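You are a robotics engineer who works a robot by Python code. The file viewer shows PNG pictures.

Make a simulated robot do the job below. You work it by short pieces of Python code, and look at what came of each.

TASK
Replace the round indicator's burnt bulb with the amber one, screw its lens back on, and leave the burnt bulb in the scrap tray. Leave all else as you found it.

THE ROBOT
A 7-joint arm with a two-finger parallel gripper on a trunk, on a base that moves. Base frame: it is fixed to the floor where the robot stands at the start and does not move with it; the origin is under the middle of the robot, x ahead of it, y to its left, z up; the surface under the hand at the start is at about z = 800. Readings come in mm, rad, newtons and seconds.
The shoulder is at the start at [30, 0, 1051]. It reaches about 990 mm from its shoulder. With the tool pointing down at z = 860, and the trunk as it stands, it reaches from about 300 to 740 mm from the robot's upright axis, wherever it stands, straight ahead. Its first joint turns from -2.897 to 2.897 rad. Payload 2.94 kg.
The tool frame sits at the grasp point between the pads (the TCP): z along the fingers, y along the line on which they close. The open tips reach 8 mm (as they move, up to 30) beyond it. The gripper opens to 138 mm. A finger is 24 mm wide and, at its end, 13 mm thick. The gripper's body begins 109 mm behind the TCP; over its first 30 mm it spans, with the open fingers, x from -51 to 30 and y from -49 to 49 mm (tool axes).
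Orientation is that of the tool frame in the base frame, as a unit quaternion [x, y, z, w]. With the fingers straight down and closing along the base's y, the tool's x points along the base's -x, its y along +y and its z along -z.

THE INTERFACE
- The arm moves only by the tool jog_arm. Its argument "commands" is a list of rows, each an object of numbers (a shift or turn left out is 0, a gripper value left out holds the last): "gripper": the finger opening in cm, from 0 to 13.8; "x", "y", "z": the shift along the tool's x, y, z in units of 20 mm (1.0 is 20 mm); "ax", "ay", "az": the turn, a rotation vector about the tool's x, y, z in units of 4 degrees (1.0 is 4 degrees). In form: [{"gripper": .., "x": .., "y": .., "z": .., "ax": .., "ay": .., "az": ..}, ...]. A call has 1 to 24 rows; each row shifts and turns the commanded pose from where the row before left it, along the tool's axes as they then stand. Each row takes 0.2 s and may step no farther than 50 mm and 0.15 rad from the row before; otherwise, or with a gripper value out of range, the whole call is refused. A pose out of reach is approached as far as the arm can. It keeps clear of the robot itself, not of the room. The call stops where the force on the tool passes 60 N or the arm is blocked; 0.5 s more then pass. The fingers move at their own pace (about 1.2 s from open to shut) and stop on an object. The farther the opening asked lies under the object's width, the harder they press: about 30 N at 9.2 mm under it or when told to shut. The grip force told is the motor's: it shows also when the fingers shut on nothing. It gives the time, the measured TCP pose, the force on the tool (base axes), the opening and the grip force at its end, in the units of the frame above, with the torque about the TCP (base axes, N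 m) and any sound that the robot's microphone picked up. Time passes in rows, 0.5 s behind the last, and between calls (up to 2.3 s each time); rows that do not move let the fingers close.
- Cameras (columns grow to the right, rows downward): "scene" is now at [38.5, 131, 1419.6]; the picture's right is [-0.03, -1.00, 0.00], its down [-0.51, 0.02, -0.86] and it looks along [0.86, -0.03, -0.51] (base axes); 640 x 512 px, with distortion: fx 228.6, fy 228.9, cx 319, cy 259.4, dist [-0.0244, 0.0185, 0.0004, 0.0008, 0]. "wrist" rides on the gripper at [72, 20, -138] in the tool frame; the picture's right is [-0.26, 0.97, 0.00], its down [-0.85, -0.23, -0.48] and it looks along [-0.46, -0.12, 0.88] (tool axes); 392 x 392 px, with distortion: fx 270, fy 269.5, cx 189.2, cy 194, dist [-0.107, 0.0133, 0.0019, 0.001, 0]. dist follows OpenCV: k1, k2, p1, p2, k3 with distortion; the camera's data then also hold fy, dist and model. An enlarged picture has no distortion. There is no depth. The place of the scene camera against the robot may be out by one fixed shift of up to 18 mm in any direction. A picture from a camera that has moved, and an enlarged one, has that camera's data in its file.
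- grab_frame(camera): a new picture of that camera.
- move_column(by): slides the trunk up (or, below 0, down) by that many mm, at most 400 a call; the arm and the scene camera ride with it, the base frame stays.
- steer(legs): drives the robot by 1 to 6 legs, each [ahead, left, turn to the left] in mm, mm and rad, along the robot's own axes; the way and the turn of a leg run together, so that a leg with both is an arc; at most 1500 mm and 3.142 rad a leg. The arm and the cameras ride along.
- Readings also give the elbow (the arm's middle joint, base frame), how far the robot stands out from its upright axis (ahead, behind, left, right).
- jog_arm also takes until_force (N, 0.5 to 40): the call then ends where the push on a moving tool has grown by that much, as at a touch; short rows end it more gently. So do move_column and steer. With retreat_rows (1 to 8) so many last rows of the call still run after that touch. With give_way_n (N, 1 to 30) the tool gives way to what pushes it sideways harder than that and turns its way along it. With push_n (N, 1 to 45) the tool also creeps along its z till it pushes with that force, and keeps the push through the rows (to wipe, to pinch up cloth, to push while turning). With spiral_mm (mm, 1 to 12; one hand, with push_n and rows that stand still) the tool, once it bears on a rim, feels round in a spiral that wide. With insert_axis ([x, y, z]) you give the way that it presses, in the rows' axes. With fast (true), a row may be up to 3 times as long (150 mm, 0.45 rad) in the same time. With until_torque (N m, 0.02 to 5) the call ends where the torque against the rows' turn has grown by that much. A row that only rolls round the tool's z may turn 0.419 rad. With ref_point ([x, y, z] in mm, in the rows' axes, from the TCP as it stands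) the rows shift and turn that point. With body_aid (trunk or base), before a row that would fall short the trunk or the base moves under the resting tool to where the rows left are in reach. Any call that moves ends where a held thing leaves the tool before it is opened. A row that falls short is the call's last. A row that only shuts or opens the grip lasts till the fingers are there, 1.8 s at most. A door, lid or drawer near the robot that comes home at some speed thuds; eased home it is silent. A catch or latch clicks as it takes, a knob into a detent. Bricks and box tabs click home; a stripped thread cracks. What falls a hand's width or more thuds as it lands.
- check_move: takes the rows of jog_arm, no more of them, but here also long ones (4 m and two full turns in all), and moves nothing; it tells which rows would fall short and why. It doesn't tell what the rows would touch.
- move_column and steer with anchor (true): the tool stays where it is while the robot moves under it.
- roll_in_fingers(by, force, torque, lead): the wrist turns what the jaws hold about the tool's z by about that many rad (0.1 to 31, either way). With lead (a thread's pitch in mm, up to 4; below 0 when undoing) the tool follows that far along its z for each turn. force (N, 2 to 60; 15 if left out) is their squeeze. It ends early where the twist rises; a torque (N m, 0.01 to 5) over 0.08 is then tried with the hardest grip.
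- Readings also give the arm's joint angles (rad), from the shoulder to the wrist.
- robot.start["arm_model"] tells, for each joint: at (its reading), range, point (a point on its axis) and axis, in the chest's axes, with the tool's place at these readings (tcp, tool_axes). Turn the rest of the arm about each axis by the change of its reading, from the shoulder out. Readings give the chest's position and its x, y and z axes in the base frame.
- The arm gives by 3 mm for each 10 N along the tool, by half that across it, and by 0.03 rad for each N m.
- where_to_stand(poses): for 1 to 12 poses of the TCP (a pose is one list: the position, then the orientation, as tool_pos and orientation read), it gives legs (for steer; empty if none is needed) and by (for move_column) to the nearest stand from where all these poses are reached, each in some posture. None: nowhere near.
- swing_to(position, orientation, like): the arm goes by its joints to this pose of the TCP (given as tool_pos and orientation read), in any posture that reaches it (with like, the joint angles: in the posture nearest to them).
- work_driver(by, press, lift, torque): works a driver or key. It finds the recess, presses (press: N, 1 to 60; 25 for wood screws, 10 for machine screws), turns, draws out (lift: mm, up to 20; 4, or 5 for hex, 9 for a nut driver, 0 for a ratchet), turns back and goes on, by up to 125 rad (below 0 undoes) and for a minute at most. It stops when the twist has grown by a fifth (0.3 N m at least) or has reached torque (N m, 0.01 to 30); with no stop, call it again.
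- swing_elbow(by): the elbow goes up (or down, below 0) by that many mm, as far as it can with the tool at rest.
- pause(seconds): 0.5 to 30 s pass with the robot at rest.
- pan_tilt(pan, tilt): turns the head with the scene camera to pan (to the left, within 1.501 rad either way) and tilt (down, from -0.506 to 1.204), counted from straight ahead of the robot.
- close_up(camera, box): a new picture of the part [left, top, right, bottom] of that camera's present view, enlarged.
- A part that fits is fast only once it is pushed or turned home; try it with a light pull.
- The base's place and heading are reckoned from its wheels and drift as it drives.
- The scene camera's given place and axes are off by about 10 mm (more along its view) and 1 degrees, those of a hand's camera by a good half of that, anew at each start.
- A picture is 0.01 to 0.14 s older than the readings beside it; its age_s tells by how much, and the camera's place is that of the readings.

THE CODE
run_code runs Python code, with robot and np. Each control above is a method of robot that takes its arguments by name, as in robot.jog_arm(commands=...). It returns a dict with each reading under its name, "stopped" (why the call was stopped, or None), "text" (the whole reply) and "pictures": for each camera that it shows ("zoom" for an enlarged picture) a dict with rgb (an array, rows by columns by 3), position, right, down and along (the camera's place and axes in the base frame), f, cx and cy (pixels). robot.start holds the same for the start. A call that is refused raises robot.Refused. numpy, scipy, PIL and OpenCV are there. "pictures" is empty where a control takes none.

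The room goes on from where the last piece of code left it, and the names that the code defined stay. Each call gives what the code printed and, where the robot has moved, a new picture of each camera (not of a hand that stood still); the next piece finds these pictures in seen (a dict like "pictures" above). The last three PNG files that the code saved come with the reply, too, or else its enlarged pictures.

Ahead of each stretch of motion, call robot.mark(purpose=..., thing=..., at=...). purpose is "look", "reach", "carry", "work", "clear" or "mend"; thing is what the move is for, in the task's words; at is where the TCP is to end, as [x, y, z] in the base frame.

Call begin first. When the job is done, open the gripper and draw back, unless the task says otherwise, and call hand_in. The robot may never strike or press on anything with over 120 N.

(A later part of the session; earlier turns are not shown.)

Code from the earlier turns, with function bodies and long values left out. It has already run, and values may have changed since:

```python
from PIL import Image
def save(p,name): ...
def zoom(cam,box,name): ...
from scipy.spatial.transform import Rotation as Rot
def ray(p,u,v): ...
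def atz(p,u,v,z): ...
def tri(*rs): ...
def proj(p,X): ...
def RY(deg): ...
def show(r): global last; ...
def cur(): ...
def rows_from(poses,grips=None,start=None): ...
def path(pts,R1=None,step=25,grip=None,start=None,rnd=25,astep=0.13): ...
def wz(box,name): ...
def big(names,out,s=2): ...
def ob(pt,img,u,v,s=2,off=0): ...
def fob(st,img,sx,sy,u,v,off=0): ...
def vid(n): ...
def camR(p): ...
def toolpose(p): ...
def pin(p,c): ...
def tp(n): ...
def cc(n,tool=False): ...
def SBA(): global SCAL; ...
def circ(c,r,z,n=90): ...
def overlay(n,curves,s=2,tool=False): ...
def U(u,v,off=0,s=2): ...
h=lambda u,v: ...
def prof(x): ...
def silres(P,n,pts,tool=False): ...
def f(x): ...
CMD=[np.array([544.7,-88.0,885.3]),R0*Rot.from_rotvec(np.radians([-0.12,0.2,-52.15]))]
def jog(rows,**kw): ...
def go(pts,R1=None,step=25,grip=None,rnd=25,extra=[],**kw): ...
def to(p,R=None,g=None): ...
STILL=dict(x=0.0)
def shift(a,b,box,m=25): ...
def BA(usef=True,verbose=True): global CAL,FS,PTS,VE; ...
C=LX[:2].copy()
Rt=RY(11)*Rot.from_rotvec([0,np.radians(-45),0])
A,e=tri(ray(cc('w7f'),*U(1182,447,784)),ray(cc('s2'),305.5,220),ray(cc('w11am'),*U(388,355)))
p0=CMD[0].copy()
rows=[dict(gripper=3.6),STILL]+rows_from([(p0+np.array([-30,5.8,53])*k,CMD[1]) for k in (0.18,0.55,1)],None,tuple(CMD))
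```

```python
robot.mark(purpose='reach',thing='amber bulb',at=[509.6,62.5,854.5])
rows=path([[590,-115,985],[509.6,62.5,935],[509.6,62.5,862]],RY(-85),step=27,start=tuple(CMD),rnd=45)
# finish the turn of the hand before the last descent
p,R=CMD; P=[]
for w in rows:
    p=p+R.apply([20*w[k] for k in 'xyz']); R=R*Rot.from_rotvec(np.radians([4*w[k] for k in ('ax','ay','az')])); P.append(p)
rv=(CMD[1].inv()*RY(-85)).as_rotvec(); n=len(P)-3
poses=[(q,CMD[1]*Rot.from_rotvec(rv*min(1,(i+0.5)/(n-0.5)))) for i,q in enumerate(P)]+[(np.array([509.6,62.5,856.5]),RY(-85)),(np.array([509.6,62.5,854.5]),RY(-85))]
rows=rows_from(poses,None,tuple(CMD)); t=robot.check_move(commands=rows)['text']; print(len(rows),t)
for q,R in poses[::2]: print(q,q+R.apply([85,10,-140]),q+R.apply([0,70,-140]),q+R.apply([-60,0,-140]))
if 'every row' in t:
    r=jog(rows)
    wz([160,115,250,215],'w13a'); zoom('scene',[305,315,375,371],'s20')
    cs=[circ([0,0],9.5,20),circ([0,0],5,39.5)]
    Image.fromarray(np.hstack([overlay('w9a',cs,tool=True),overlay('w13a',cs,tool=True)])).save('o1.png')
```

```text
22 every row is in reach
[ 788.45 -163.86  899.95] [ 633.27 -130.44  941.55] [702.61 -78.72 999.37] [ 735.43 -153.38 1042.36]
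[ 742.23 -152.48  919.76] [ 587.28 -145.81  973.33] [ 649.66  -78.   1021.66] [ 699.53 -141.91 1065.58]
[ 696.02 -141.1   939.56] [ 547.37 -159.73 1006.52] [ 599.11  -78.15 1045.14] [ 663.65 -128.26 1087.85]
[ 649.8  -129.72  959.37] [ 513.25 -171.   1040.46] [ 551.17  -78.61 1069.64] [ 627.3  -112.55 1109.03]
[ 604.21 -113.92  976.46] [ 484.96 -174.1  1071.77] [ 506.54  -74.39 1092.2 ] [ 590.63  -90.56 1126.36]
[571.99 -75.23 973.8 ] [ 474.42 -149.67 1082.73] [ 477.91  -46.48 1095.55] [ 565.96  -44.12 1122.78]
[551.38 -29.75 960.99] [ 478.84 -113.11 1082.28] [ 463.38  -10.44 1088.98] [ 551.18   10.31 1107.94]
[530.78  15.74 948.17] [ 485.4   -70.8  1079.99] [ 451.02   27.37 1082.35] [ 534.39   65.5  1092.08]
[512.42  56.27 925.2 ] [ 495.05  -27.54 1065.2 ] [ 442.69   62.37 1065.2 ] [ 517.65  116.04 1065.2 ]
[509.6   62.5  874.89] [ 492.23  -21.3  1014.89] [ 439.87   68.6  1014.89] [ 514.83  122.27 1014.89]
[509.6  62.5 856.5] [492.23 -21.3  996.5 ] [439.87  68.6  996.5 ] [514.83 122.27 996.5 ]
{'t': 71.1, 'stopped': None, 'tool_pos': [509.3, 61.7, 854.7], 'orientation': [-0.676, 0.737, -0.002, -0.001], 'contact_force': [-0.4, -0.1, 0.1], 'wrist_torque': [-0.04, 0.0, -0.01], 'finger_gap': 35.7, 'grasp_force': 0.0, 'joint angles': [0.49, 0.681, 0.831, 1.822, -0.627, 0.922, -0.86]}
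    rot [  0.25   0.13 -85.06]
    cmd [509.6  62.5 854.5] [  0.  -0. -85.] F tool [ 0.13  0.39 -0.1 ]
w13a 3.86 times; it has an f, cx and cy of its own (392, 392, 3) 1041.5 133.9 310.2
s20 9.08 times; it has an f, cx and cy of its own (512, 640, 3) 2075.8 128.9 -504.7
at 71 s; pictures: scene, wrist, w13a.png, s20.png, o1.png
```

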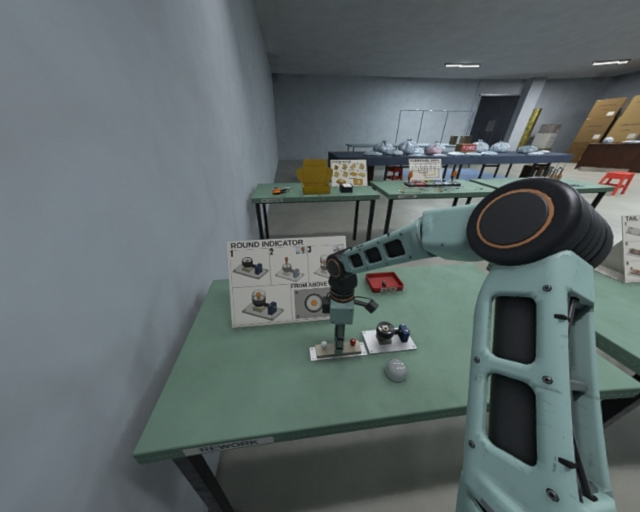

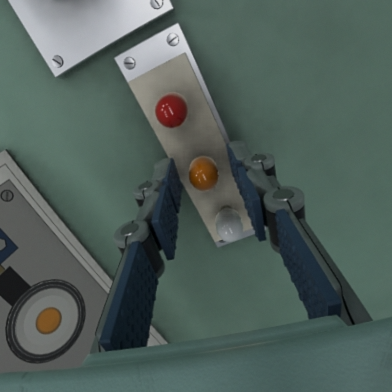

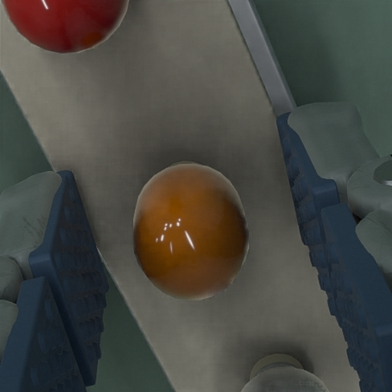

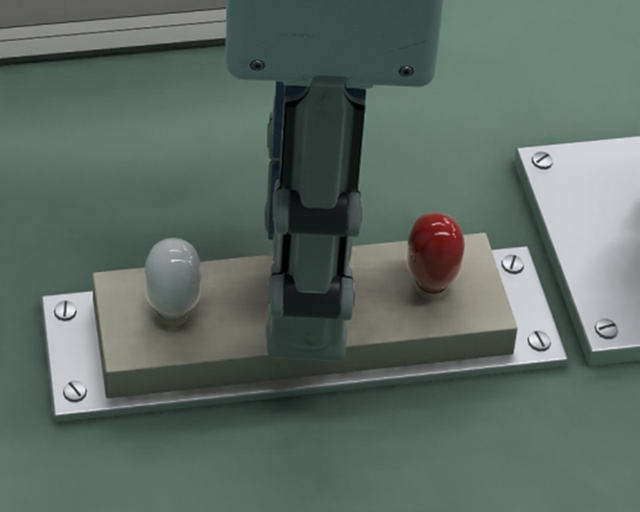

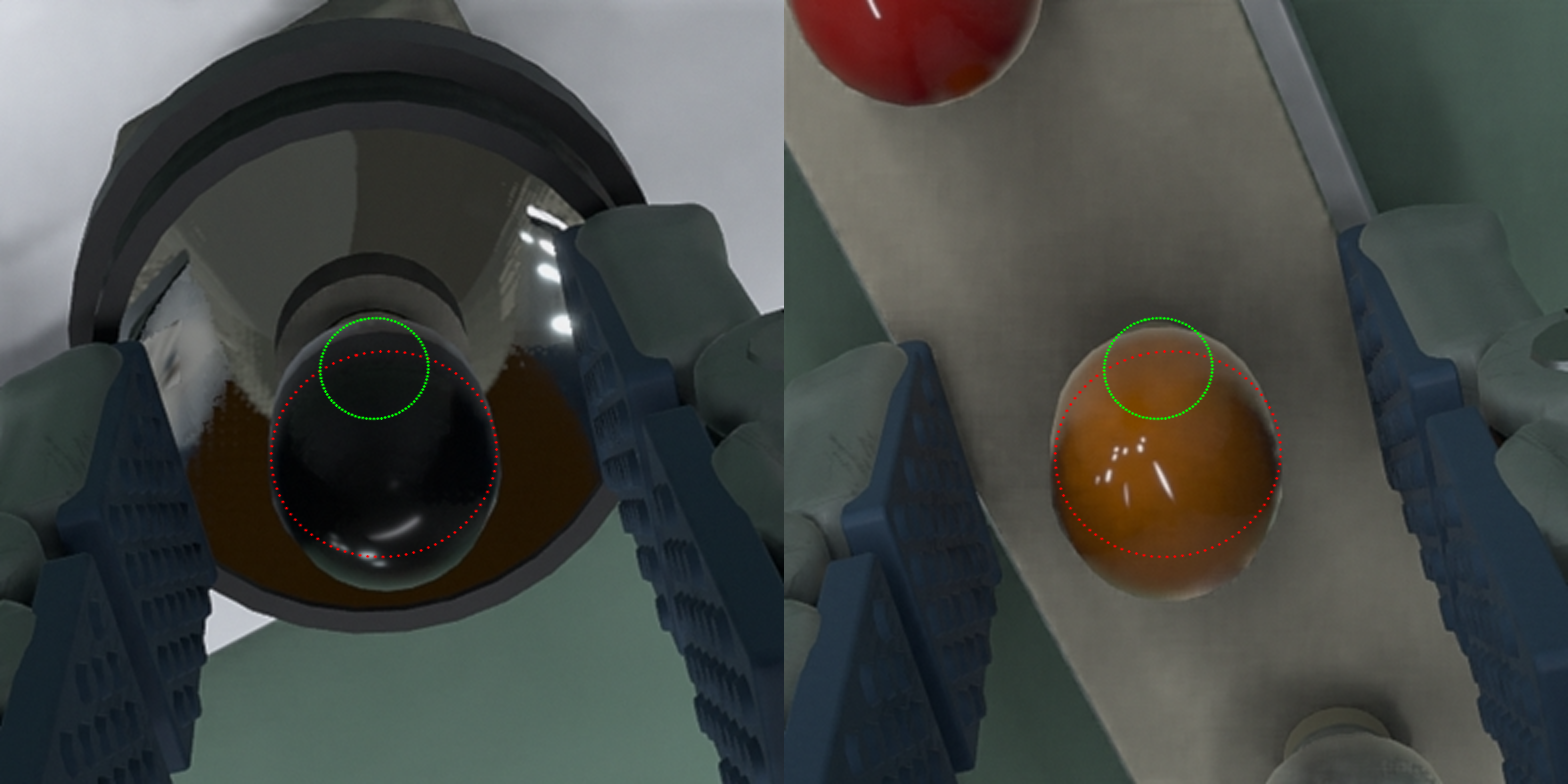

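```python
r=jog([dict(x=-0.04,gripper=1.08),STILL,STILL,STILL])
wz([160,115,250,215],'w14a')
robot.mark(purpose='carry',thing='amber bulb',at=[544.1,-90.3,914.5])
if 17<r['finger_gap']<20:
    p0=CMD[0].copy()
    rows=rows_from([(p0+[0,0,z],CMD[1]) for z in (2,6,13)],None,tuple(CMD))
    rows+=path([[p0[0],p0[1],945],[544.1,-90.3,945],[544.1,-90.3,917]],RY(-85),step=18,start=(p0+[0,0,13],CMD[1]),rnd=40)+[dict(z=0.125)]
    r=jog(rows)
    wz([160,115,250,215],'w15a'); wz([178,130,228,195],'w15d'); zoom('scene',[365,305,415,345],'s21')
    cs=[circ([0,0],9.5,20),circ([0,0],4.5,50),circ([0,0],9.2,54.5)]
    Image.fromarray(np.hstack([overlay('w11d',cs[:2],tool=True),overlay('w15d',cs,tool=True)])).save('o1.png'); big(['w14a','w15a'],'o2.png')
```

```text
{'t': 72.5, 'stopped': None, 'tool_pos': [508.5, 62.9, 854.9], 'orientation': [-0.676, 0.737, -0.002, -0.001], 'contact_force': [1.1, 0.3, -0.3], 'wrist_torque': [0.01, -0.04, 0.0], 'finger_gap': 18.8, 'grasp_force': 19.8, 'joint angles': [0.489, 0.681, 0.831, 1.822, -0.627, 0.923, -0.857]}
    rot [  0.25   0.13 -85.06]
    cmd [509.67  63.3  854.5 ] [  0.  -0. -85.] F tool [-0.39 -1.07  0.3 ]
w14a 3.86 times; it has an f, cx and cy of its own (392, 392, 3) 1041.5 133.9 310.2
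{'t': 76.7, 'stopped': None, 'tool_pos': [544.0, -89.1, 913.5], 'orientation': [-0.676, 0.737, -0.002, -0.001], 'contact_force': [-0.1, 0.2, -0.9], 'wrist_torque': [0.03, 0.01, 0.01], 'finger_gap': 18.8, 'grasp_force': 20.0, 'joint angles': [0.759, 0.672, 0.85, 1.621, -0.555, 1.103, -1.243]}
    rot [  0.25   0.13 -85.06]
    cmd [544.1 -90.3 914.5] [ -0.  -0. -85.] F tool [-0.19  0.12  0.9 ]
w15a 3.86 times; it has an f, cx and cy of its own (392, 392, 3) 1041.5 133.9 310.2
w15d 5.96 times; it has an f, cx and cy of its own (392, 392, 3) 1610.3 112.7 386.2
s21 12.69 times; it has an f, cx and cy of its own (512, 640, 3) 2901.7 -584.1 -578.6
at 77 s; pictures: scene, wrist, s21.png, o1.png, o2.png
```

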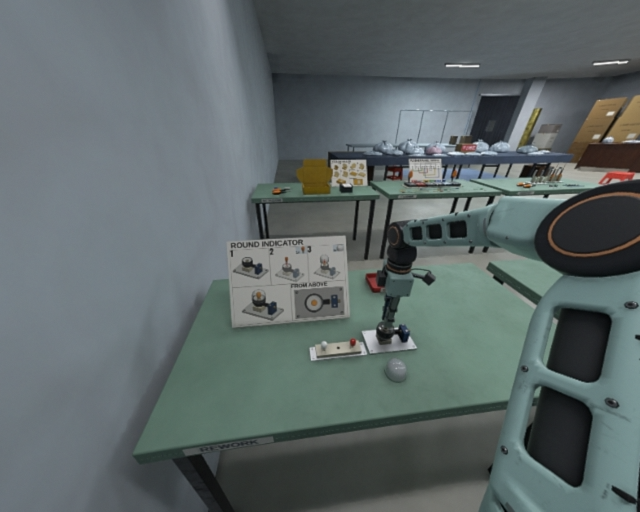

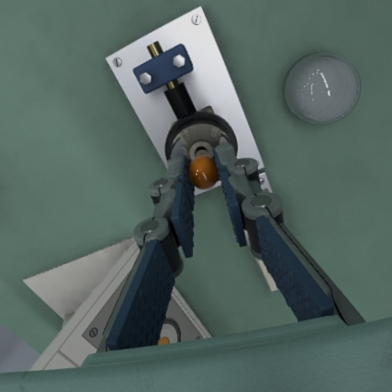

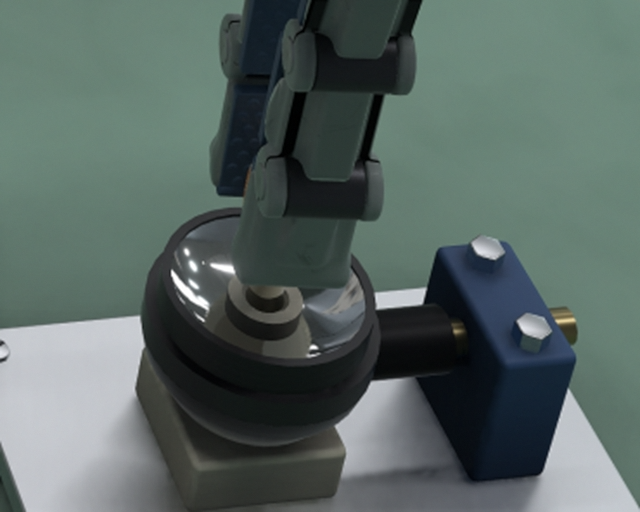

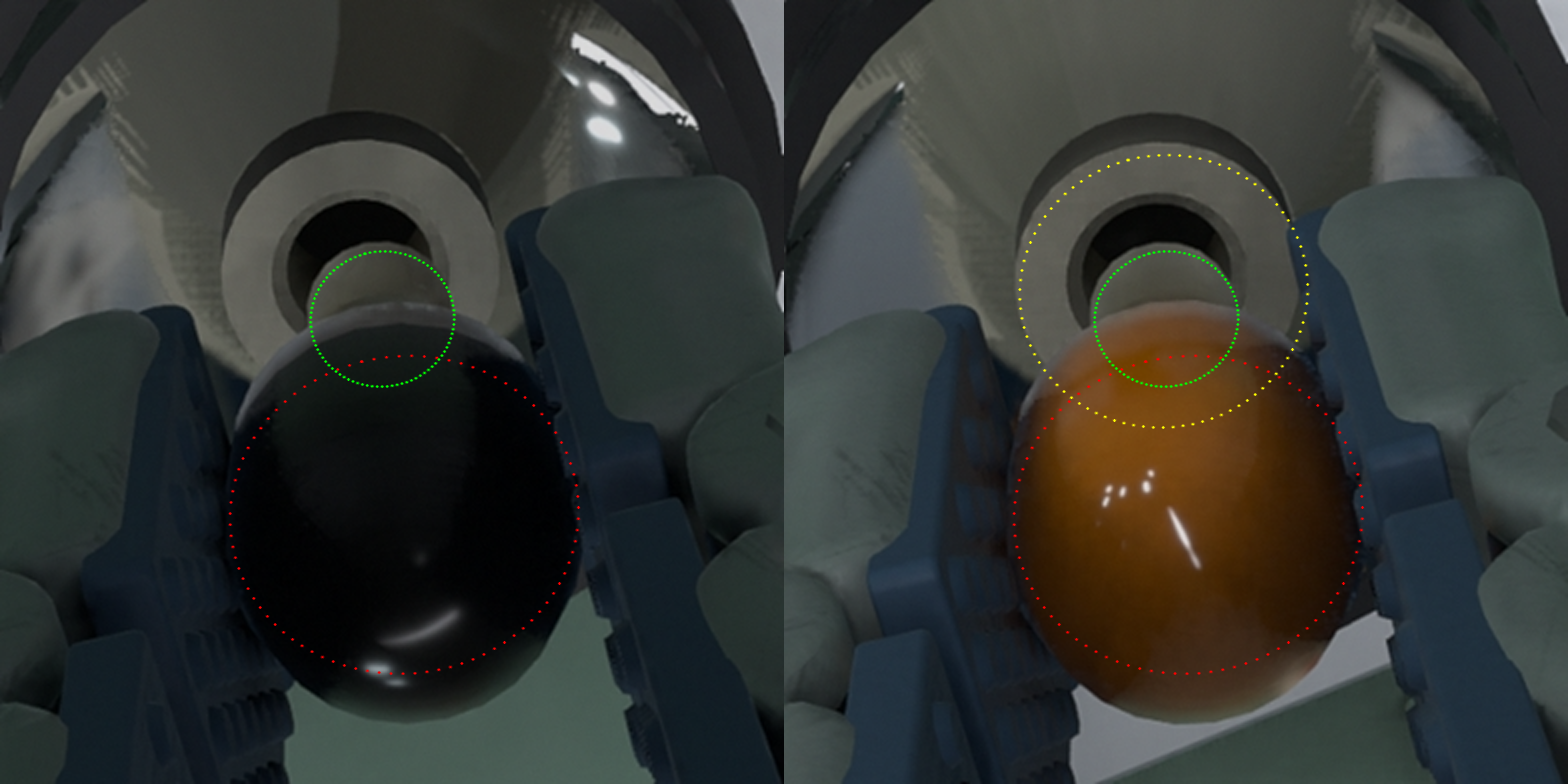

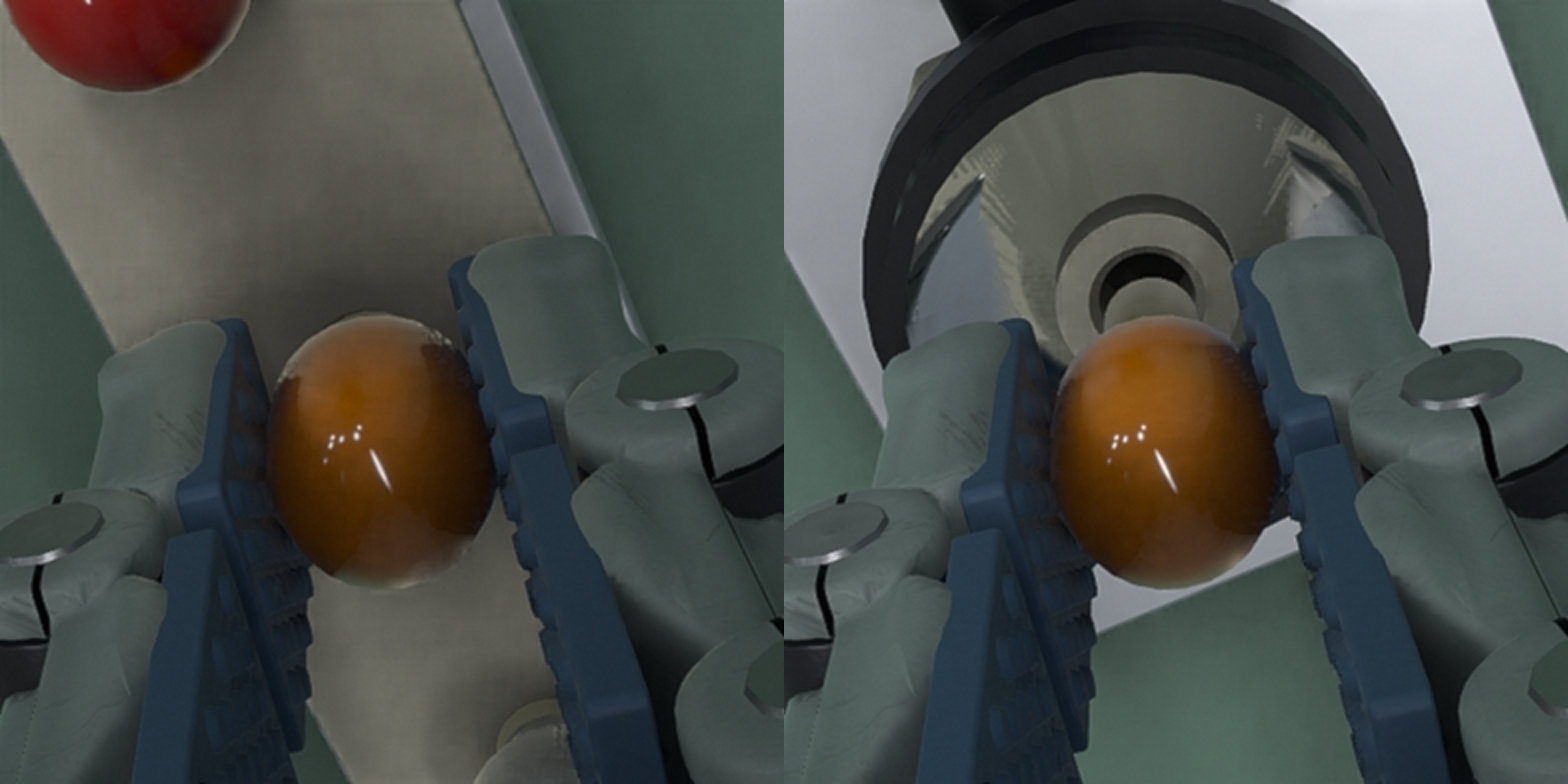

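```python
print(atz(cc('w15d',True),*U(1157,277,784),53.5))
robot.mark(purpose='work',thing='amber bulb',at=[544.0,-90.3,899.5])
r=jog([dict(x=0.035,y=-0.01,z=0.025),dict(z=0.05),dict(z=0.05),dict(z=0.075),dict(z=0.075),dict(z=0.075)],until_force=5)
if not r['stopped']:
    r=jog([dict(z=0.075)]*4+[dict(z=0.05)]*9,until_force=16)
print(r['text'])
wz([160,115,250,215],'w16a'); zoom('scene',[365,305,415,345],'s22'); big(['w10a','w16a'],'o2.png')
```

```text
[ 1.57 -0.05 53.5 ]
{'t': 78.4, 'stopped': None, 'tool_pos': [544.9, -88.9, 908.3], 'orientation': [-0.676, 0.737, 0.0, 0.001], 'contact_force': [-1.1, 2.0, 1.1], 'wrist_torque': [0.08, 0.05, -0.02], 'finger_gap': 18.8, 'grasp_force': 20.4, 'joint angles': [0.757, 0.684, 0.843, 1.623, -0.56, 1.093, -1.244]}
    rot [  0.    -0.13 -85.06]
    cmd [544.24 -91.01 907.5 ] [ -0.  -0. -85.] F tool [-1.9   1.27 -1.1 ]
{'t': 81.2, 'stopped': None, 'tool_pos': [543.3, -88.8, 898.7], 'orientation': [-0.676, 0.737, -0.003, 0.002], 'contact_force': [-1.0, 5.3, 13.0], 'wrist_torque': [0.12, 0.07, -0.03], 'finger_gap': 18.8, 'grasp_force': 20.3, 'joint angles': [0.766, 0.707, 0.859, 1.634, -0.592, 1.079, -1.222]}
    rot [  0.38  -0.25 -85.06]
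    cmd [544.24 -91.01 892.5 ] [ -0.  -0. -85.] F tool [ -5.18   1.36 -13.02]
t: 81.2
tool_pos: [543.3, -88.8, 898.7]
orientation: [-0.676, 0.737, -0.003, 0.002]
contact_force: [-1.0, 5.3, 13.0]
wrist_torque: [0.12, 0.07, -0.03]
finger_gap: 18.8
grasp_force: 20.3
joint angles: [0.766, 0.707, 0.859, 1.634, -0.592, 1.079, -1.222]
elbow: [227.7, -154.1, 1309.2]
joints allow a turn about the tool's z of: [5.411, -2.094]
trunk travel left (down, up): [-270.0, 184.0]
robot x, y, heading: [0.1, 1.7, -0.002]
stands out: [594.0, 283.0, 283.0, 283.0]
chest position: [-1.3, 0.9, 1050.2]
chest axes: [[1.0, 0.0, 0.0013], [0.0, 1.0, -0.0006], [-0.0013, 0.0006, 1.0]]
head pan, tilt: [-0.033, 0.538]
heard: snap
w16a 3.86 times; it has an f, cx and cy of its own (392, 392, 3) 1041.5 133.9 310.2
s22 12.69 times; it has an f, cx and cy of its own (512, 640, 3) 2901.7 -584.1 -578.6
at 81 s; pictures: scene, wrist, w16a.png, s22.png, o2.png
```

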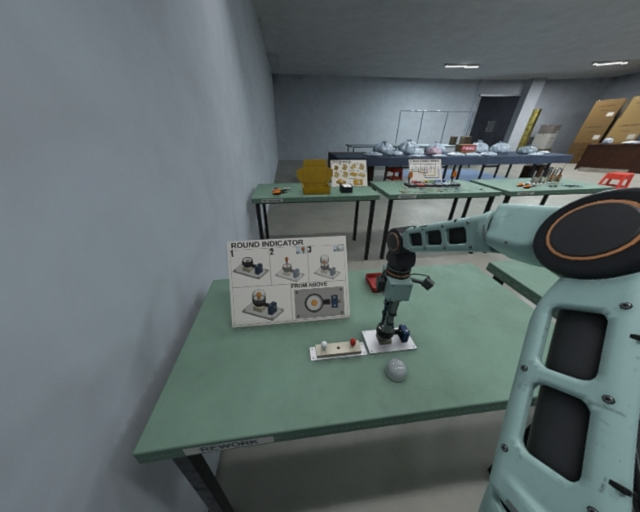

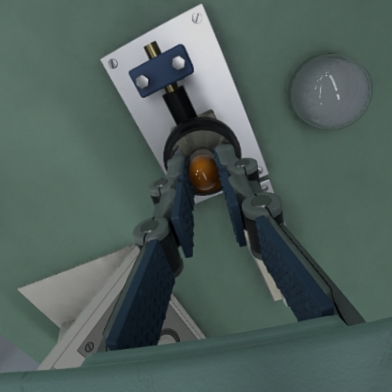

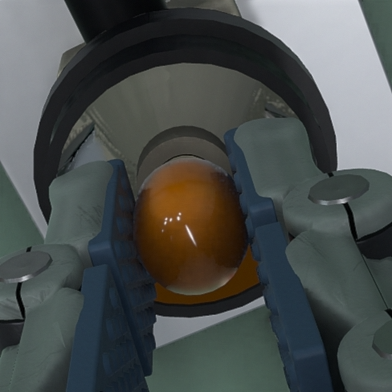

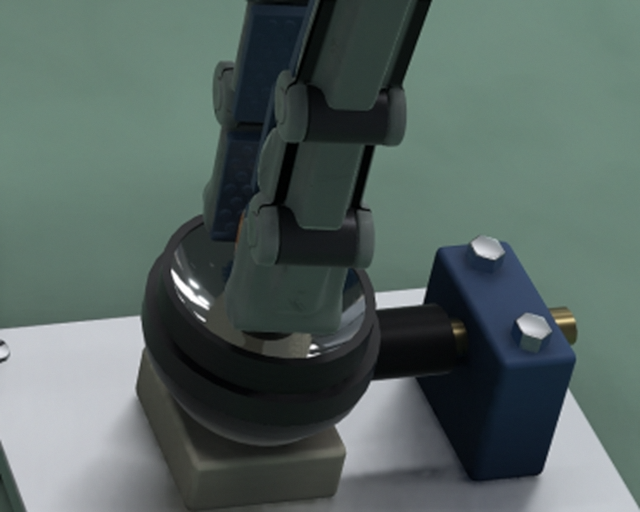

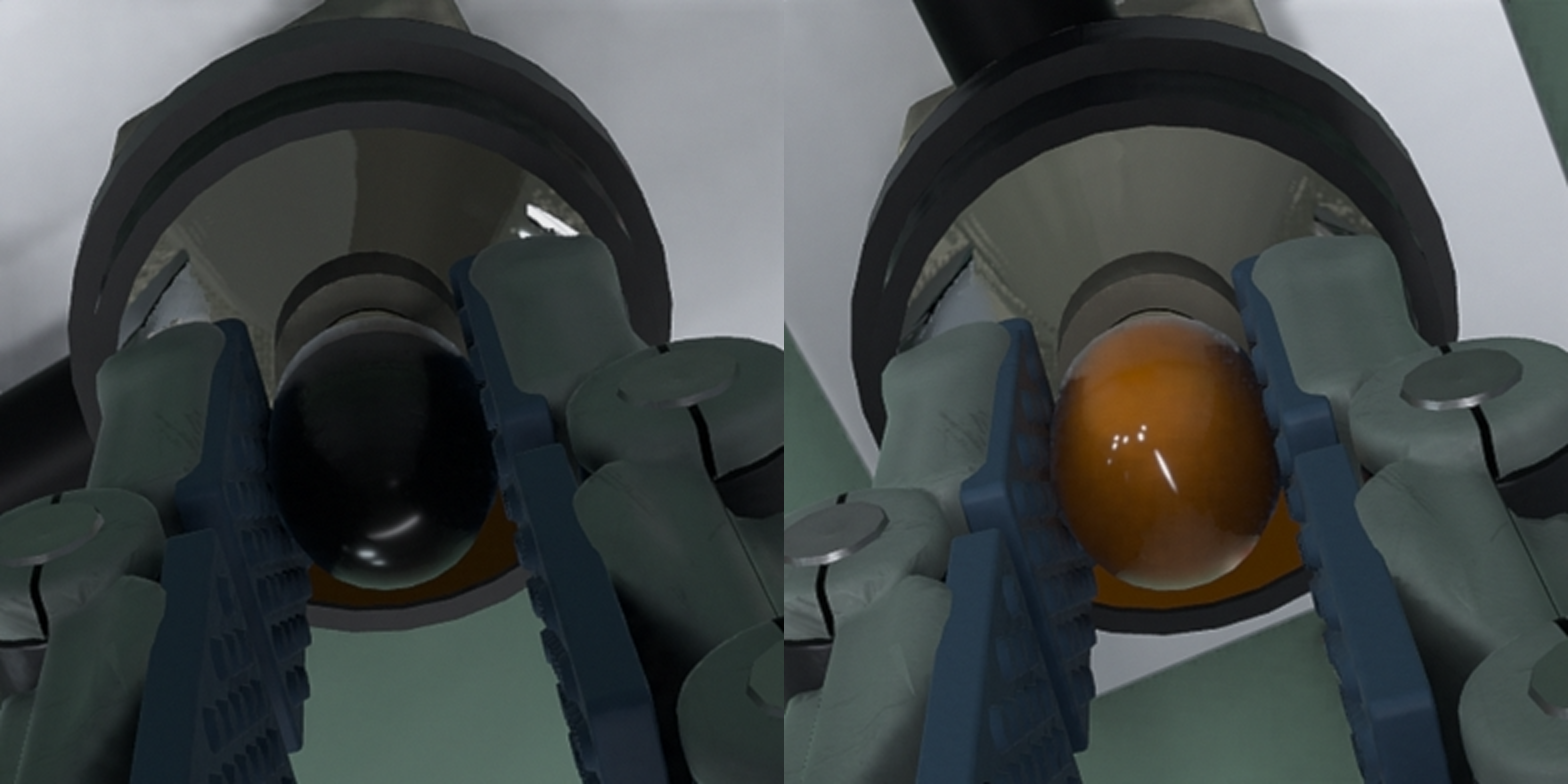

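```python
r=jog([dict(x=-0.02,z=-0.15),dict(x=-0.02,z=-0.15),dict(z=-0.08),STILL,STILL,STILL]); print(r.get('mean force'),r.get('heard'))
wz([160,115,250,215],'w17a'); big(['w16a','w17a'],'o2.png')
```

```text
{'t': 82.5, 'stopped': None, 'tool_pos': [543.4, -88.8, 898.7], 'orientation': [-0.676, 0.737, 0.0, 0.0], 'contact_force': [-0.2, 1.5, -3.3], 'wrist_torque': [0.0, 0.03, 0.01], 'finger_gap': 18.8, 'grasp_force': 19.7, 'joint angles': [0.764, 0.702, 0.859, 1.637, -0.59, 1.08, -1.22]}
    rot [  0.     0.   -85.06]
    cmd [544.31 -90.22 900.1 ] [ -0.  -0. -85.] F tool [-1.48  0.33  3.3 ]
[-0.3, 1.47, -2.79] None
w17a 3.86 times; it has an f, cx and cy of its own (392, 392, 3) 1041.5 133.9 310.2
at 83 s; pictures: scene, wrist, w17a.png, o2.png
```

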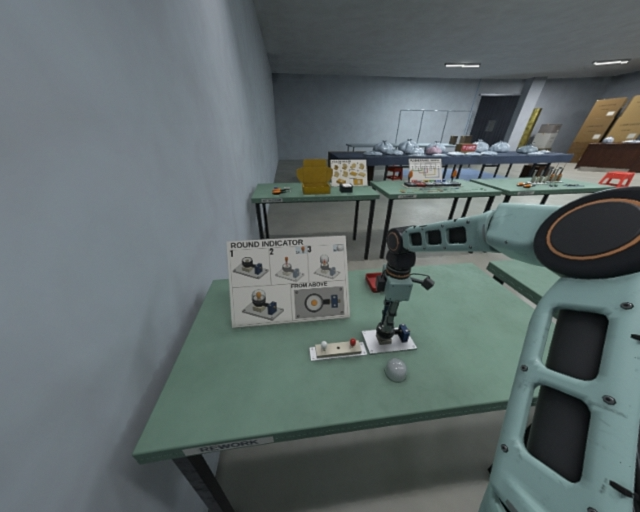

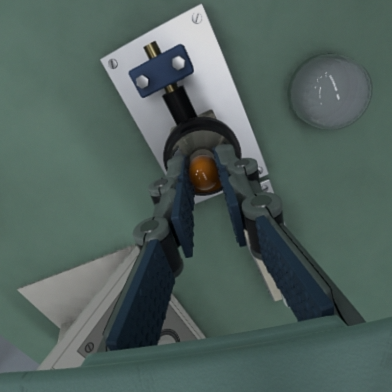

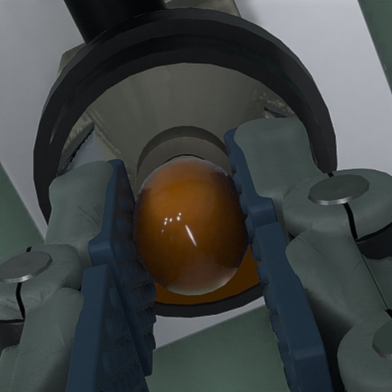

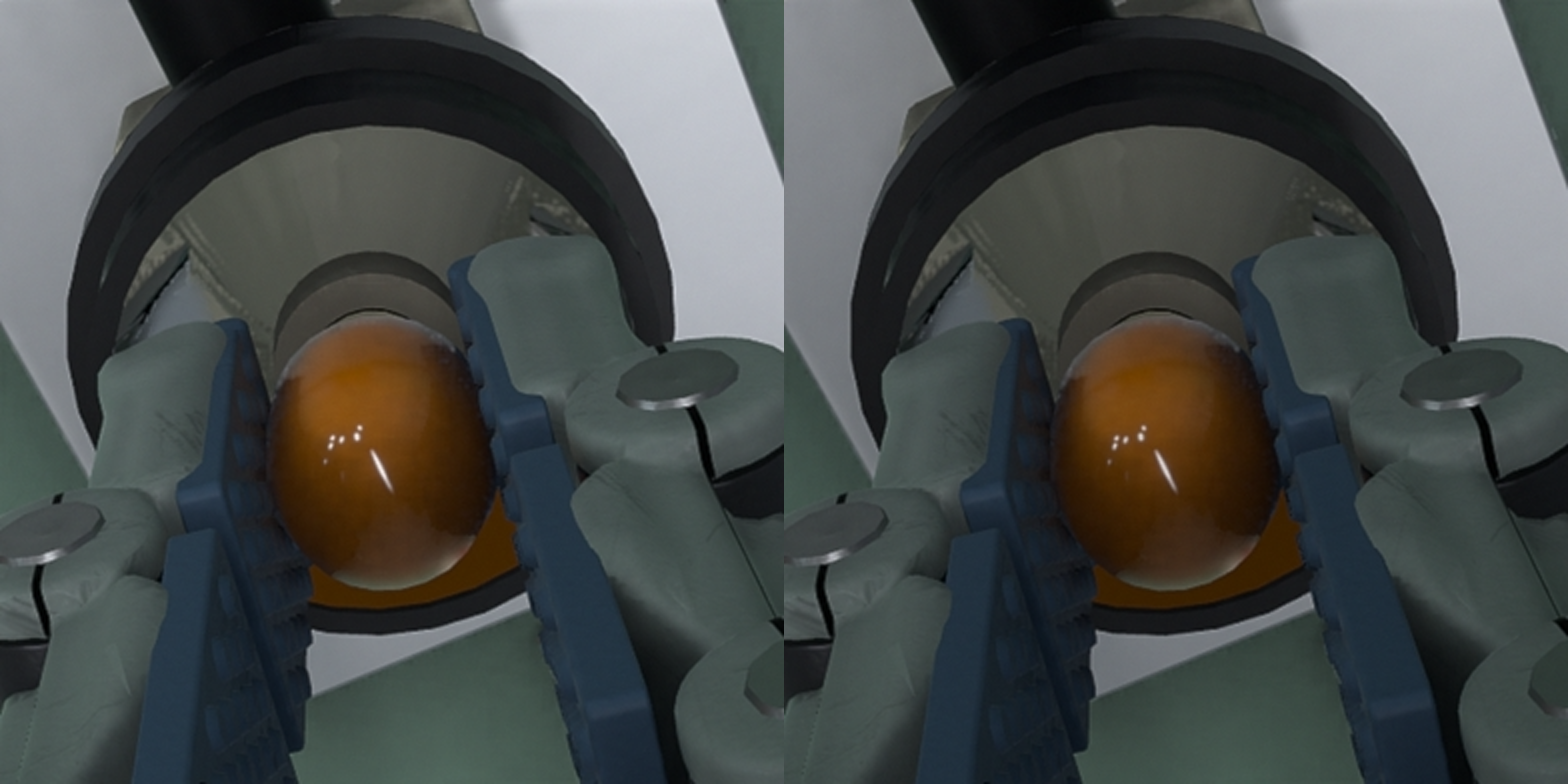

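```python
wz([282,45,380,140],'w17l'); zoom('scene',[372,350,422,390],'s23')
cs=[circ([432,-95.5],29.2,800.5),circ([432,-95.5],29.2,818)]
Image.fromarray(np.hstack([overlay('w17l',cs),overlay('w9lens',cs)])).save('o1.png'); Image.fromarray(overlay('s23',cs)).save('o2.png')
```

```text
w17l 3.39 times; it has an f, cx and cy of its own (392, 392, 3) 915.0 -320.0 569.2
s23 12.66 times; it has an f, cx and cy of its own (512, 640, 3) 2893.4 -671.5 -1149.2
at 83 s; pictures: s23.png, o1.png, o2.png
```

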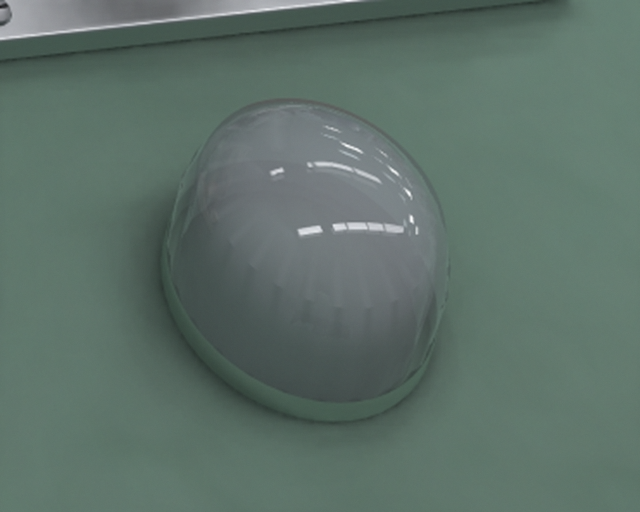

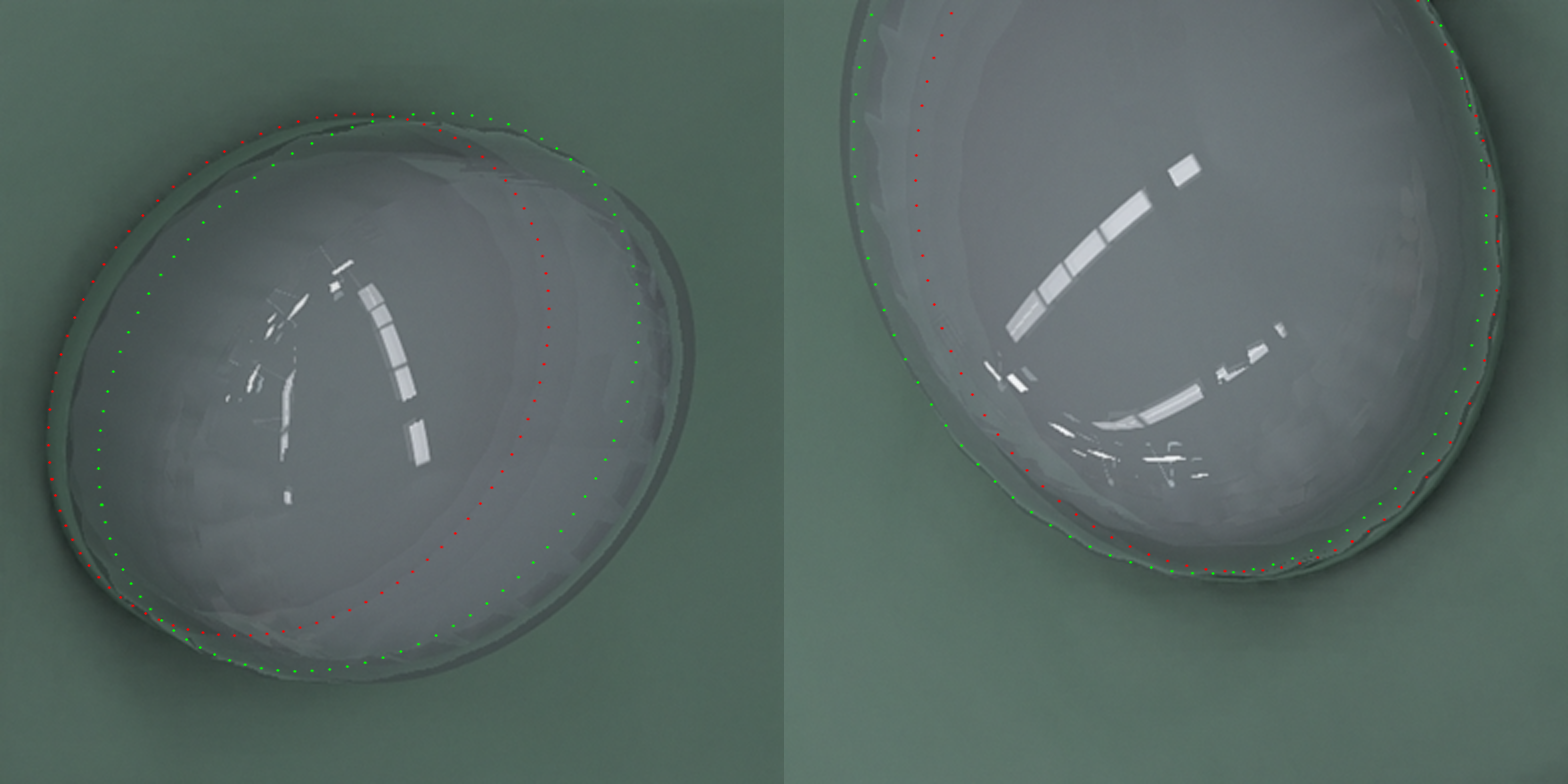

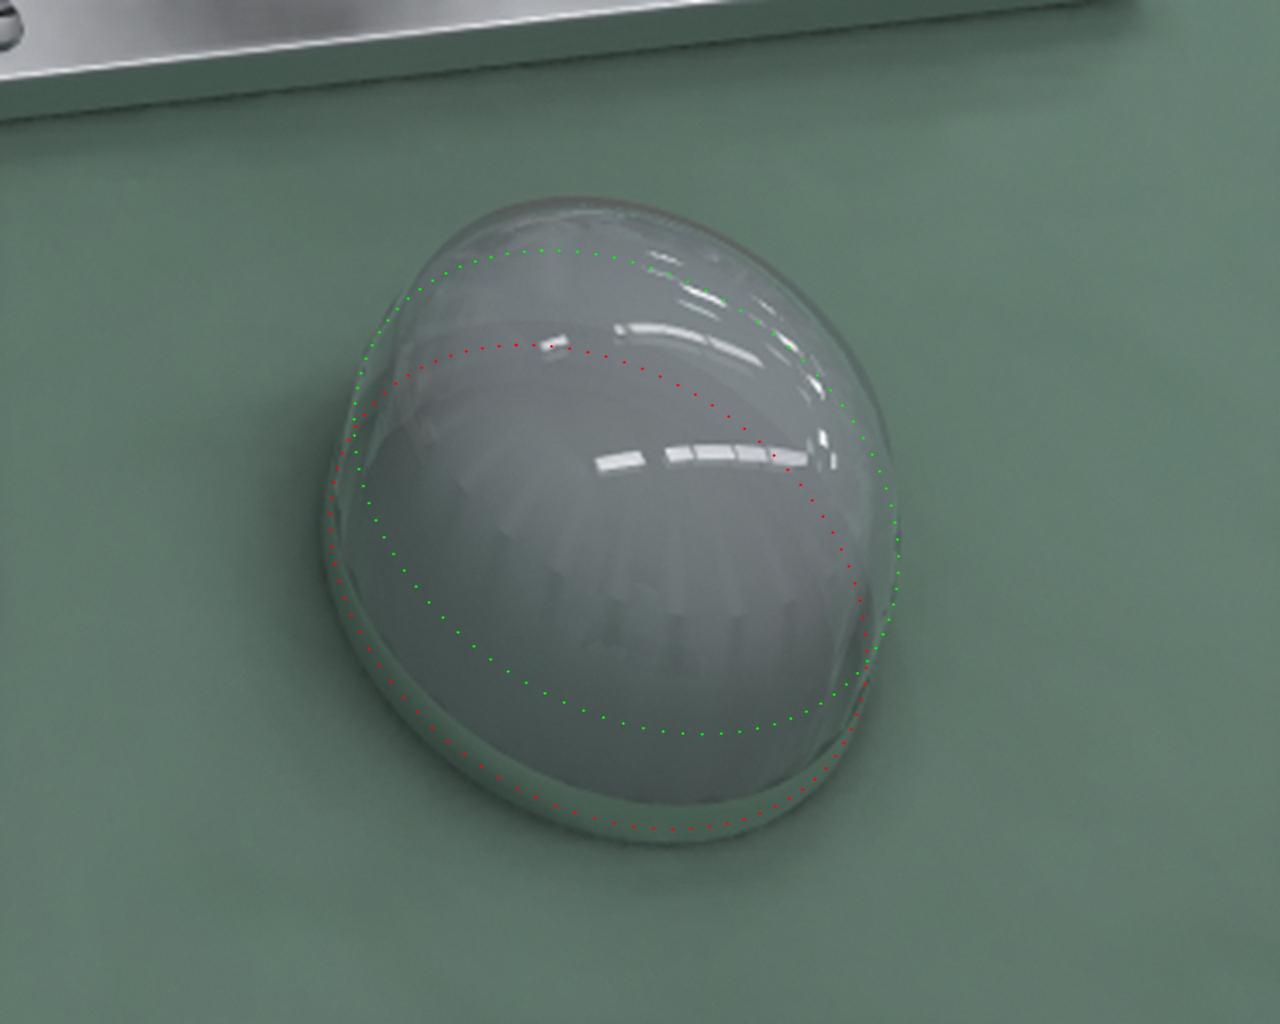

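```python
robot.mark(purpose='clear',thing='amber bulb',at=[544,-90,930])
r=jog([dict(z=0.06),dict(gripper=4.0,z=-0.001),STILL,dict(z=-0.3,gripper=7.6),dict(z=-0.6),dict(z=-0.65)])
robot.mark(purpose='reach',thing='lens',at=[432,-95,834.5])
rows=path([[535,-90.5,948],[432,-95,948],[432,-95,838]],RY(-85),step=18,start=tuple(CMD),rnd=35)+[dict(z=0.175)]
r=jog(rows)
wz([140,110,270,240],'w18a'); wz([0,225,75,320],'w18b'); zoom('scene',[365,305,415,345],'s24')
cs=[circ([0,0],29.2,34),circ([0,0],29.2,17)]
Image.fromarray(overlay('w18a',cs,tool=True)).save('o1.png')
cs=[circ(C,9.5,z) for z in (870,880)]+[circ(C,9.5,855),circ(C,26,865)]
Image.fromarray(np.hstack([overlay('w8b',cs),overlay('w18b',cs)])).save('o2.png'); big(['s13','s24'],'o3.png',1)
```

```text
{'t': 84.5, 'stopped': None, 'tool_pos': [544.2, -90.5, 929.4], 'orientation': [-0.676, 0.737, 0.0, 0.001], 'contact_force': [0.0, 1.4, -0.5], 'wrist_torque': [-0.03, -0.04, 0.01], 'finger_gap': 76.6, 'grasp_force': 0.1, 'joint angles': [0.777, 0.663, 0.881, 1.602, -0.552, 1.141, -1.248]}
    rot [  0.    -0.13 -85.06]
    cmd [544.31 -90.22 929.92] [ -0.  -0. -85.] F tool [-1.39  0.12  0.5 ]
{'t': 87.8, 'stopped': None, 'tool_pos': [432.8, -94.3, 831.7], 'orientation': [-0.676, 0.737, 0.0, 0.0], 'contact_force': [0.0, -0.3, 0.8], 'wrist_torque': [0.0, 0.02, 0.01], 'finger_gap': 76.6, 'grasp_force': 0.0, 'joint angles': [0.913, 0.565, 0.826, 2.086, -0.618, 0.75, -1.178]}
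    rot [  0.     0.   -85.06]
    cmd [432.  -95.  834.5] [ -0.   0. -85.] F tool [ 0.3  -0.03 -0.8 ]
w18a 2.96 times; it has an f, cx and cy of its own (392, 392, 3) 798.1 147.9 254.2
w18b 3.73 times; it has an f, cx and cy of its own (392, 392, 3) 1007.2 797.7 -118.2
s24 12.69 times; it has an f, cx and cy of its own (512, 640, 3) 2901.7 -584.1 -578.6
at 88 s; pictures: scene, wrist, o1.png, o2.png, o3.png
```

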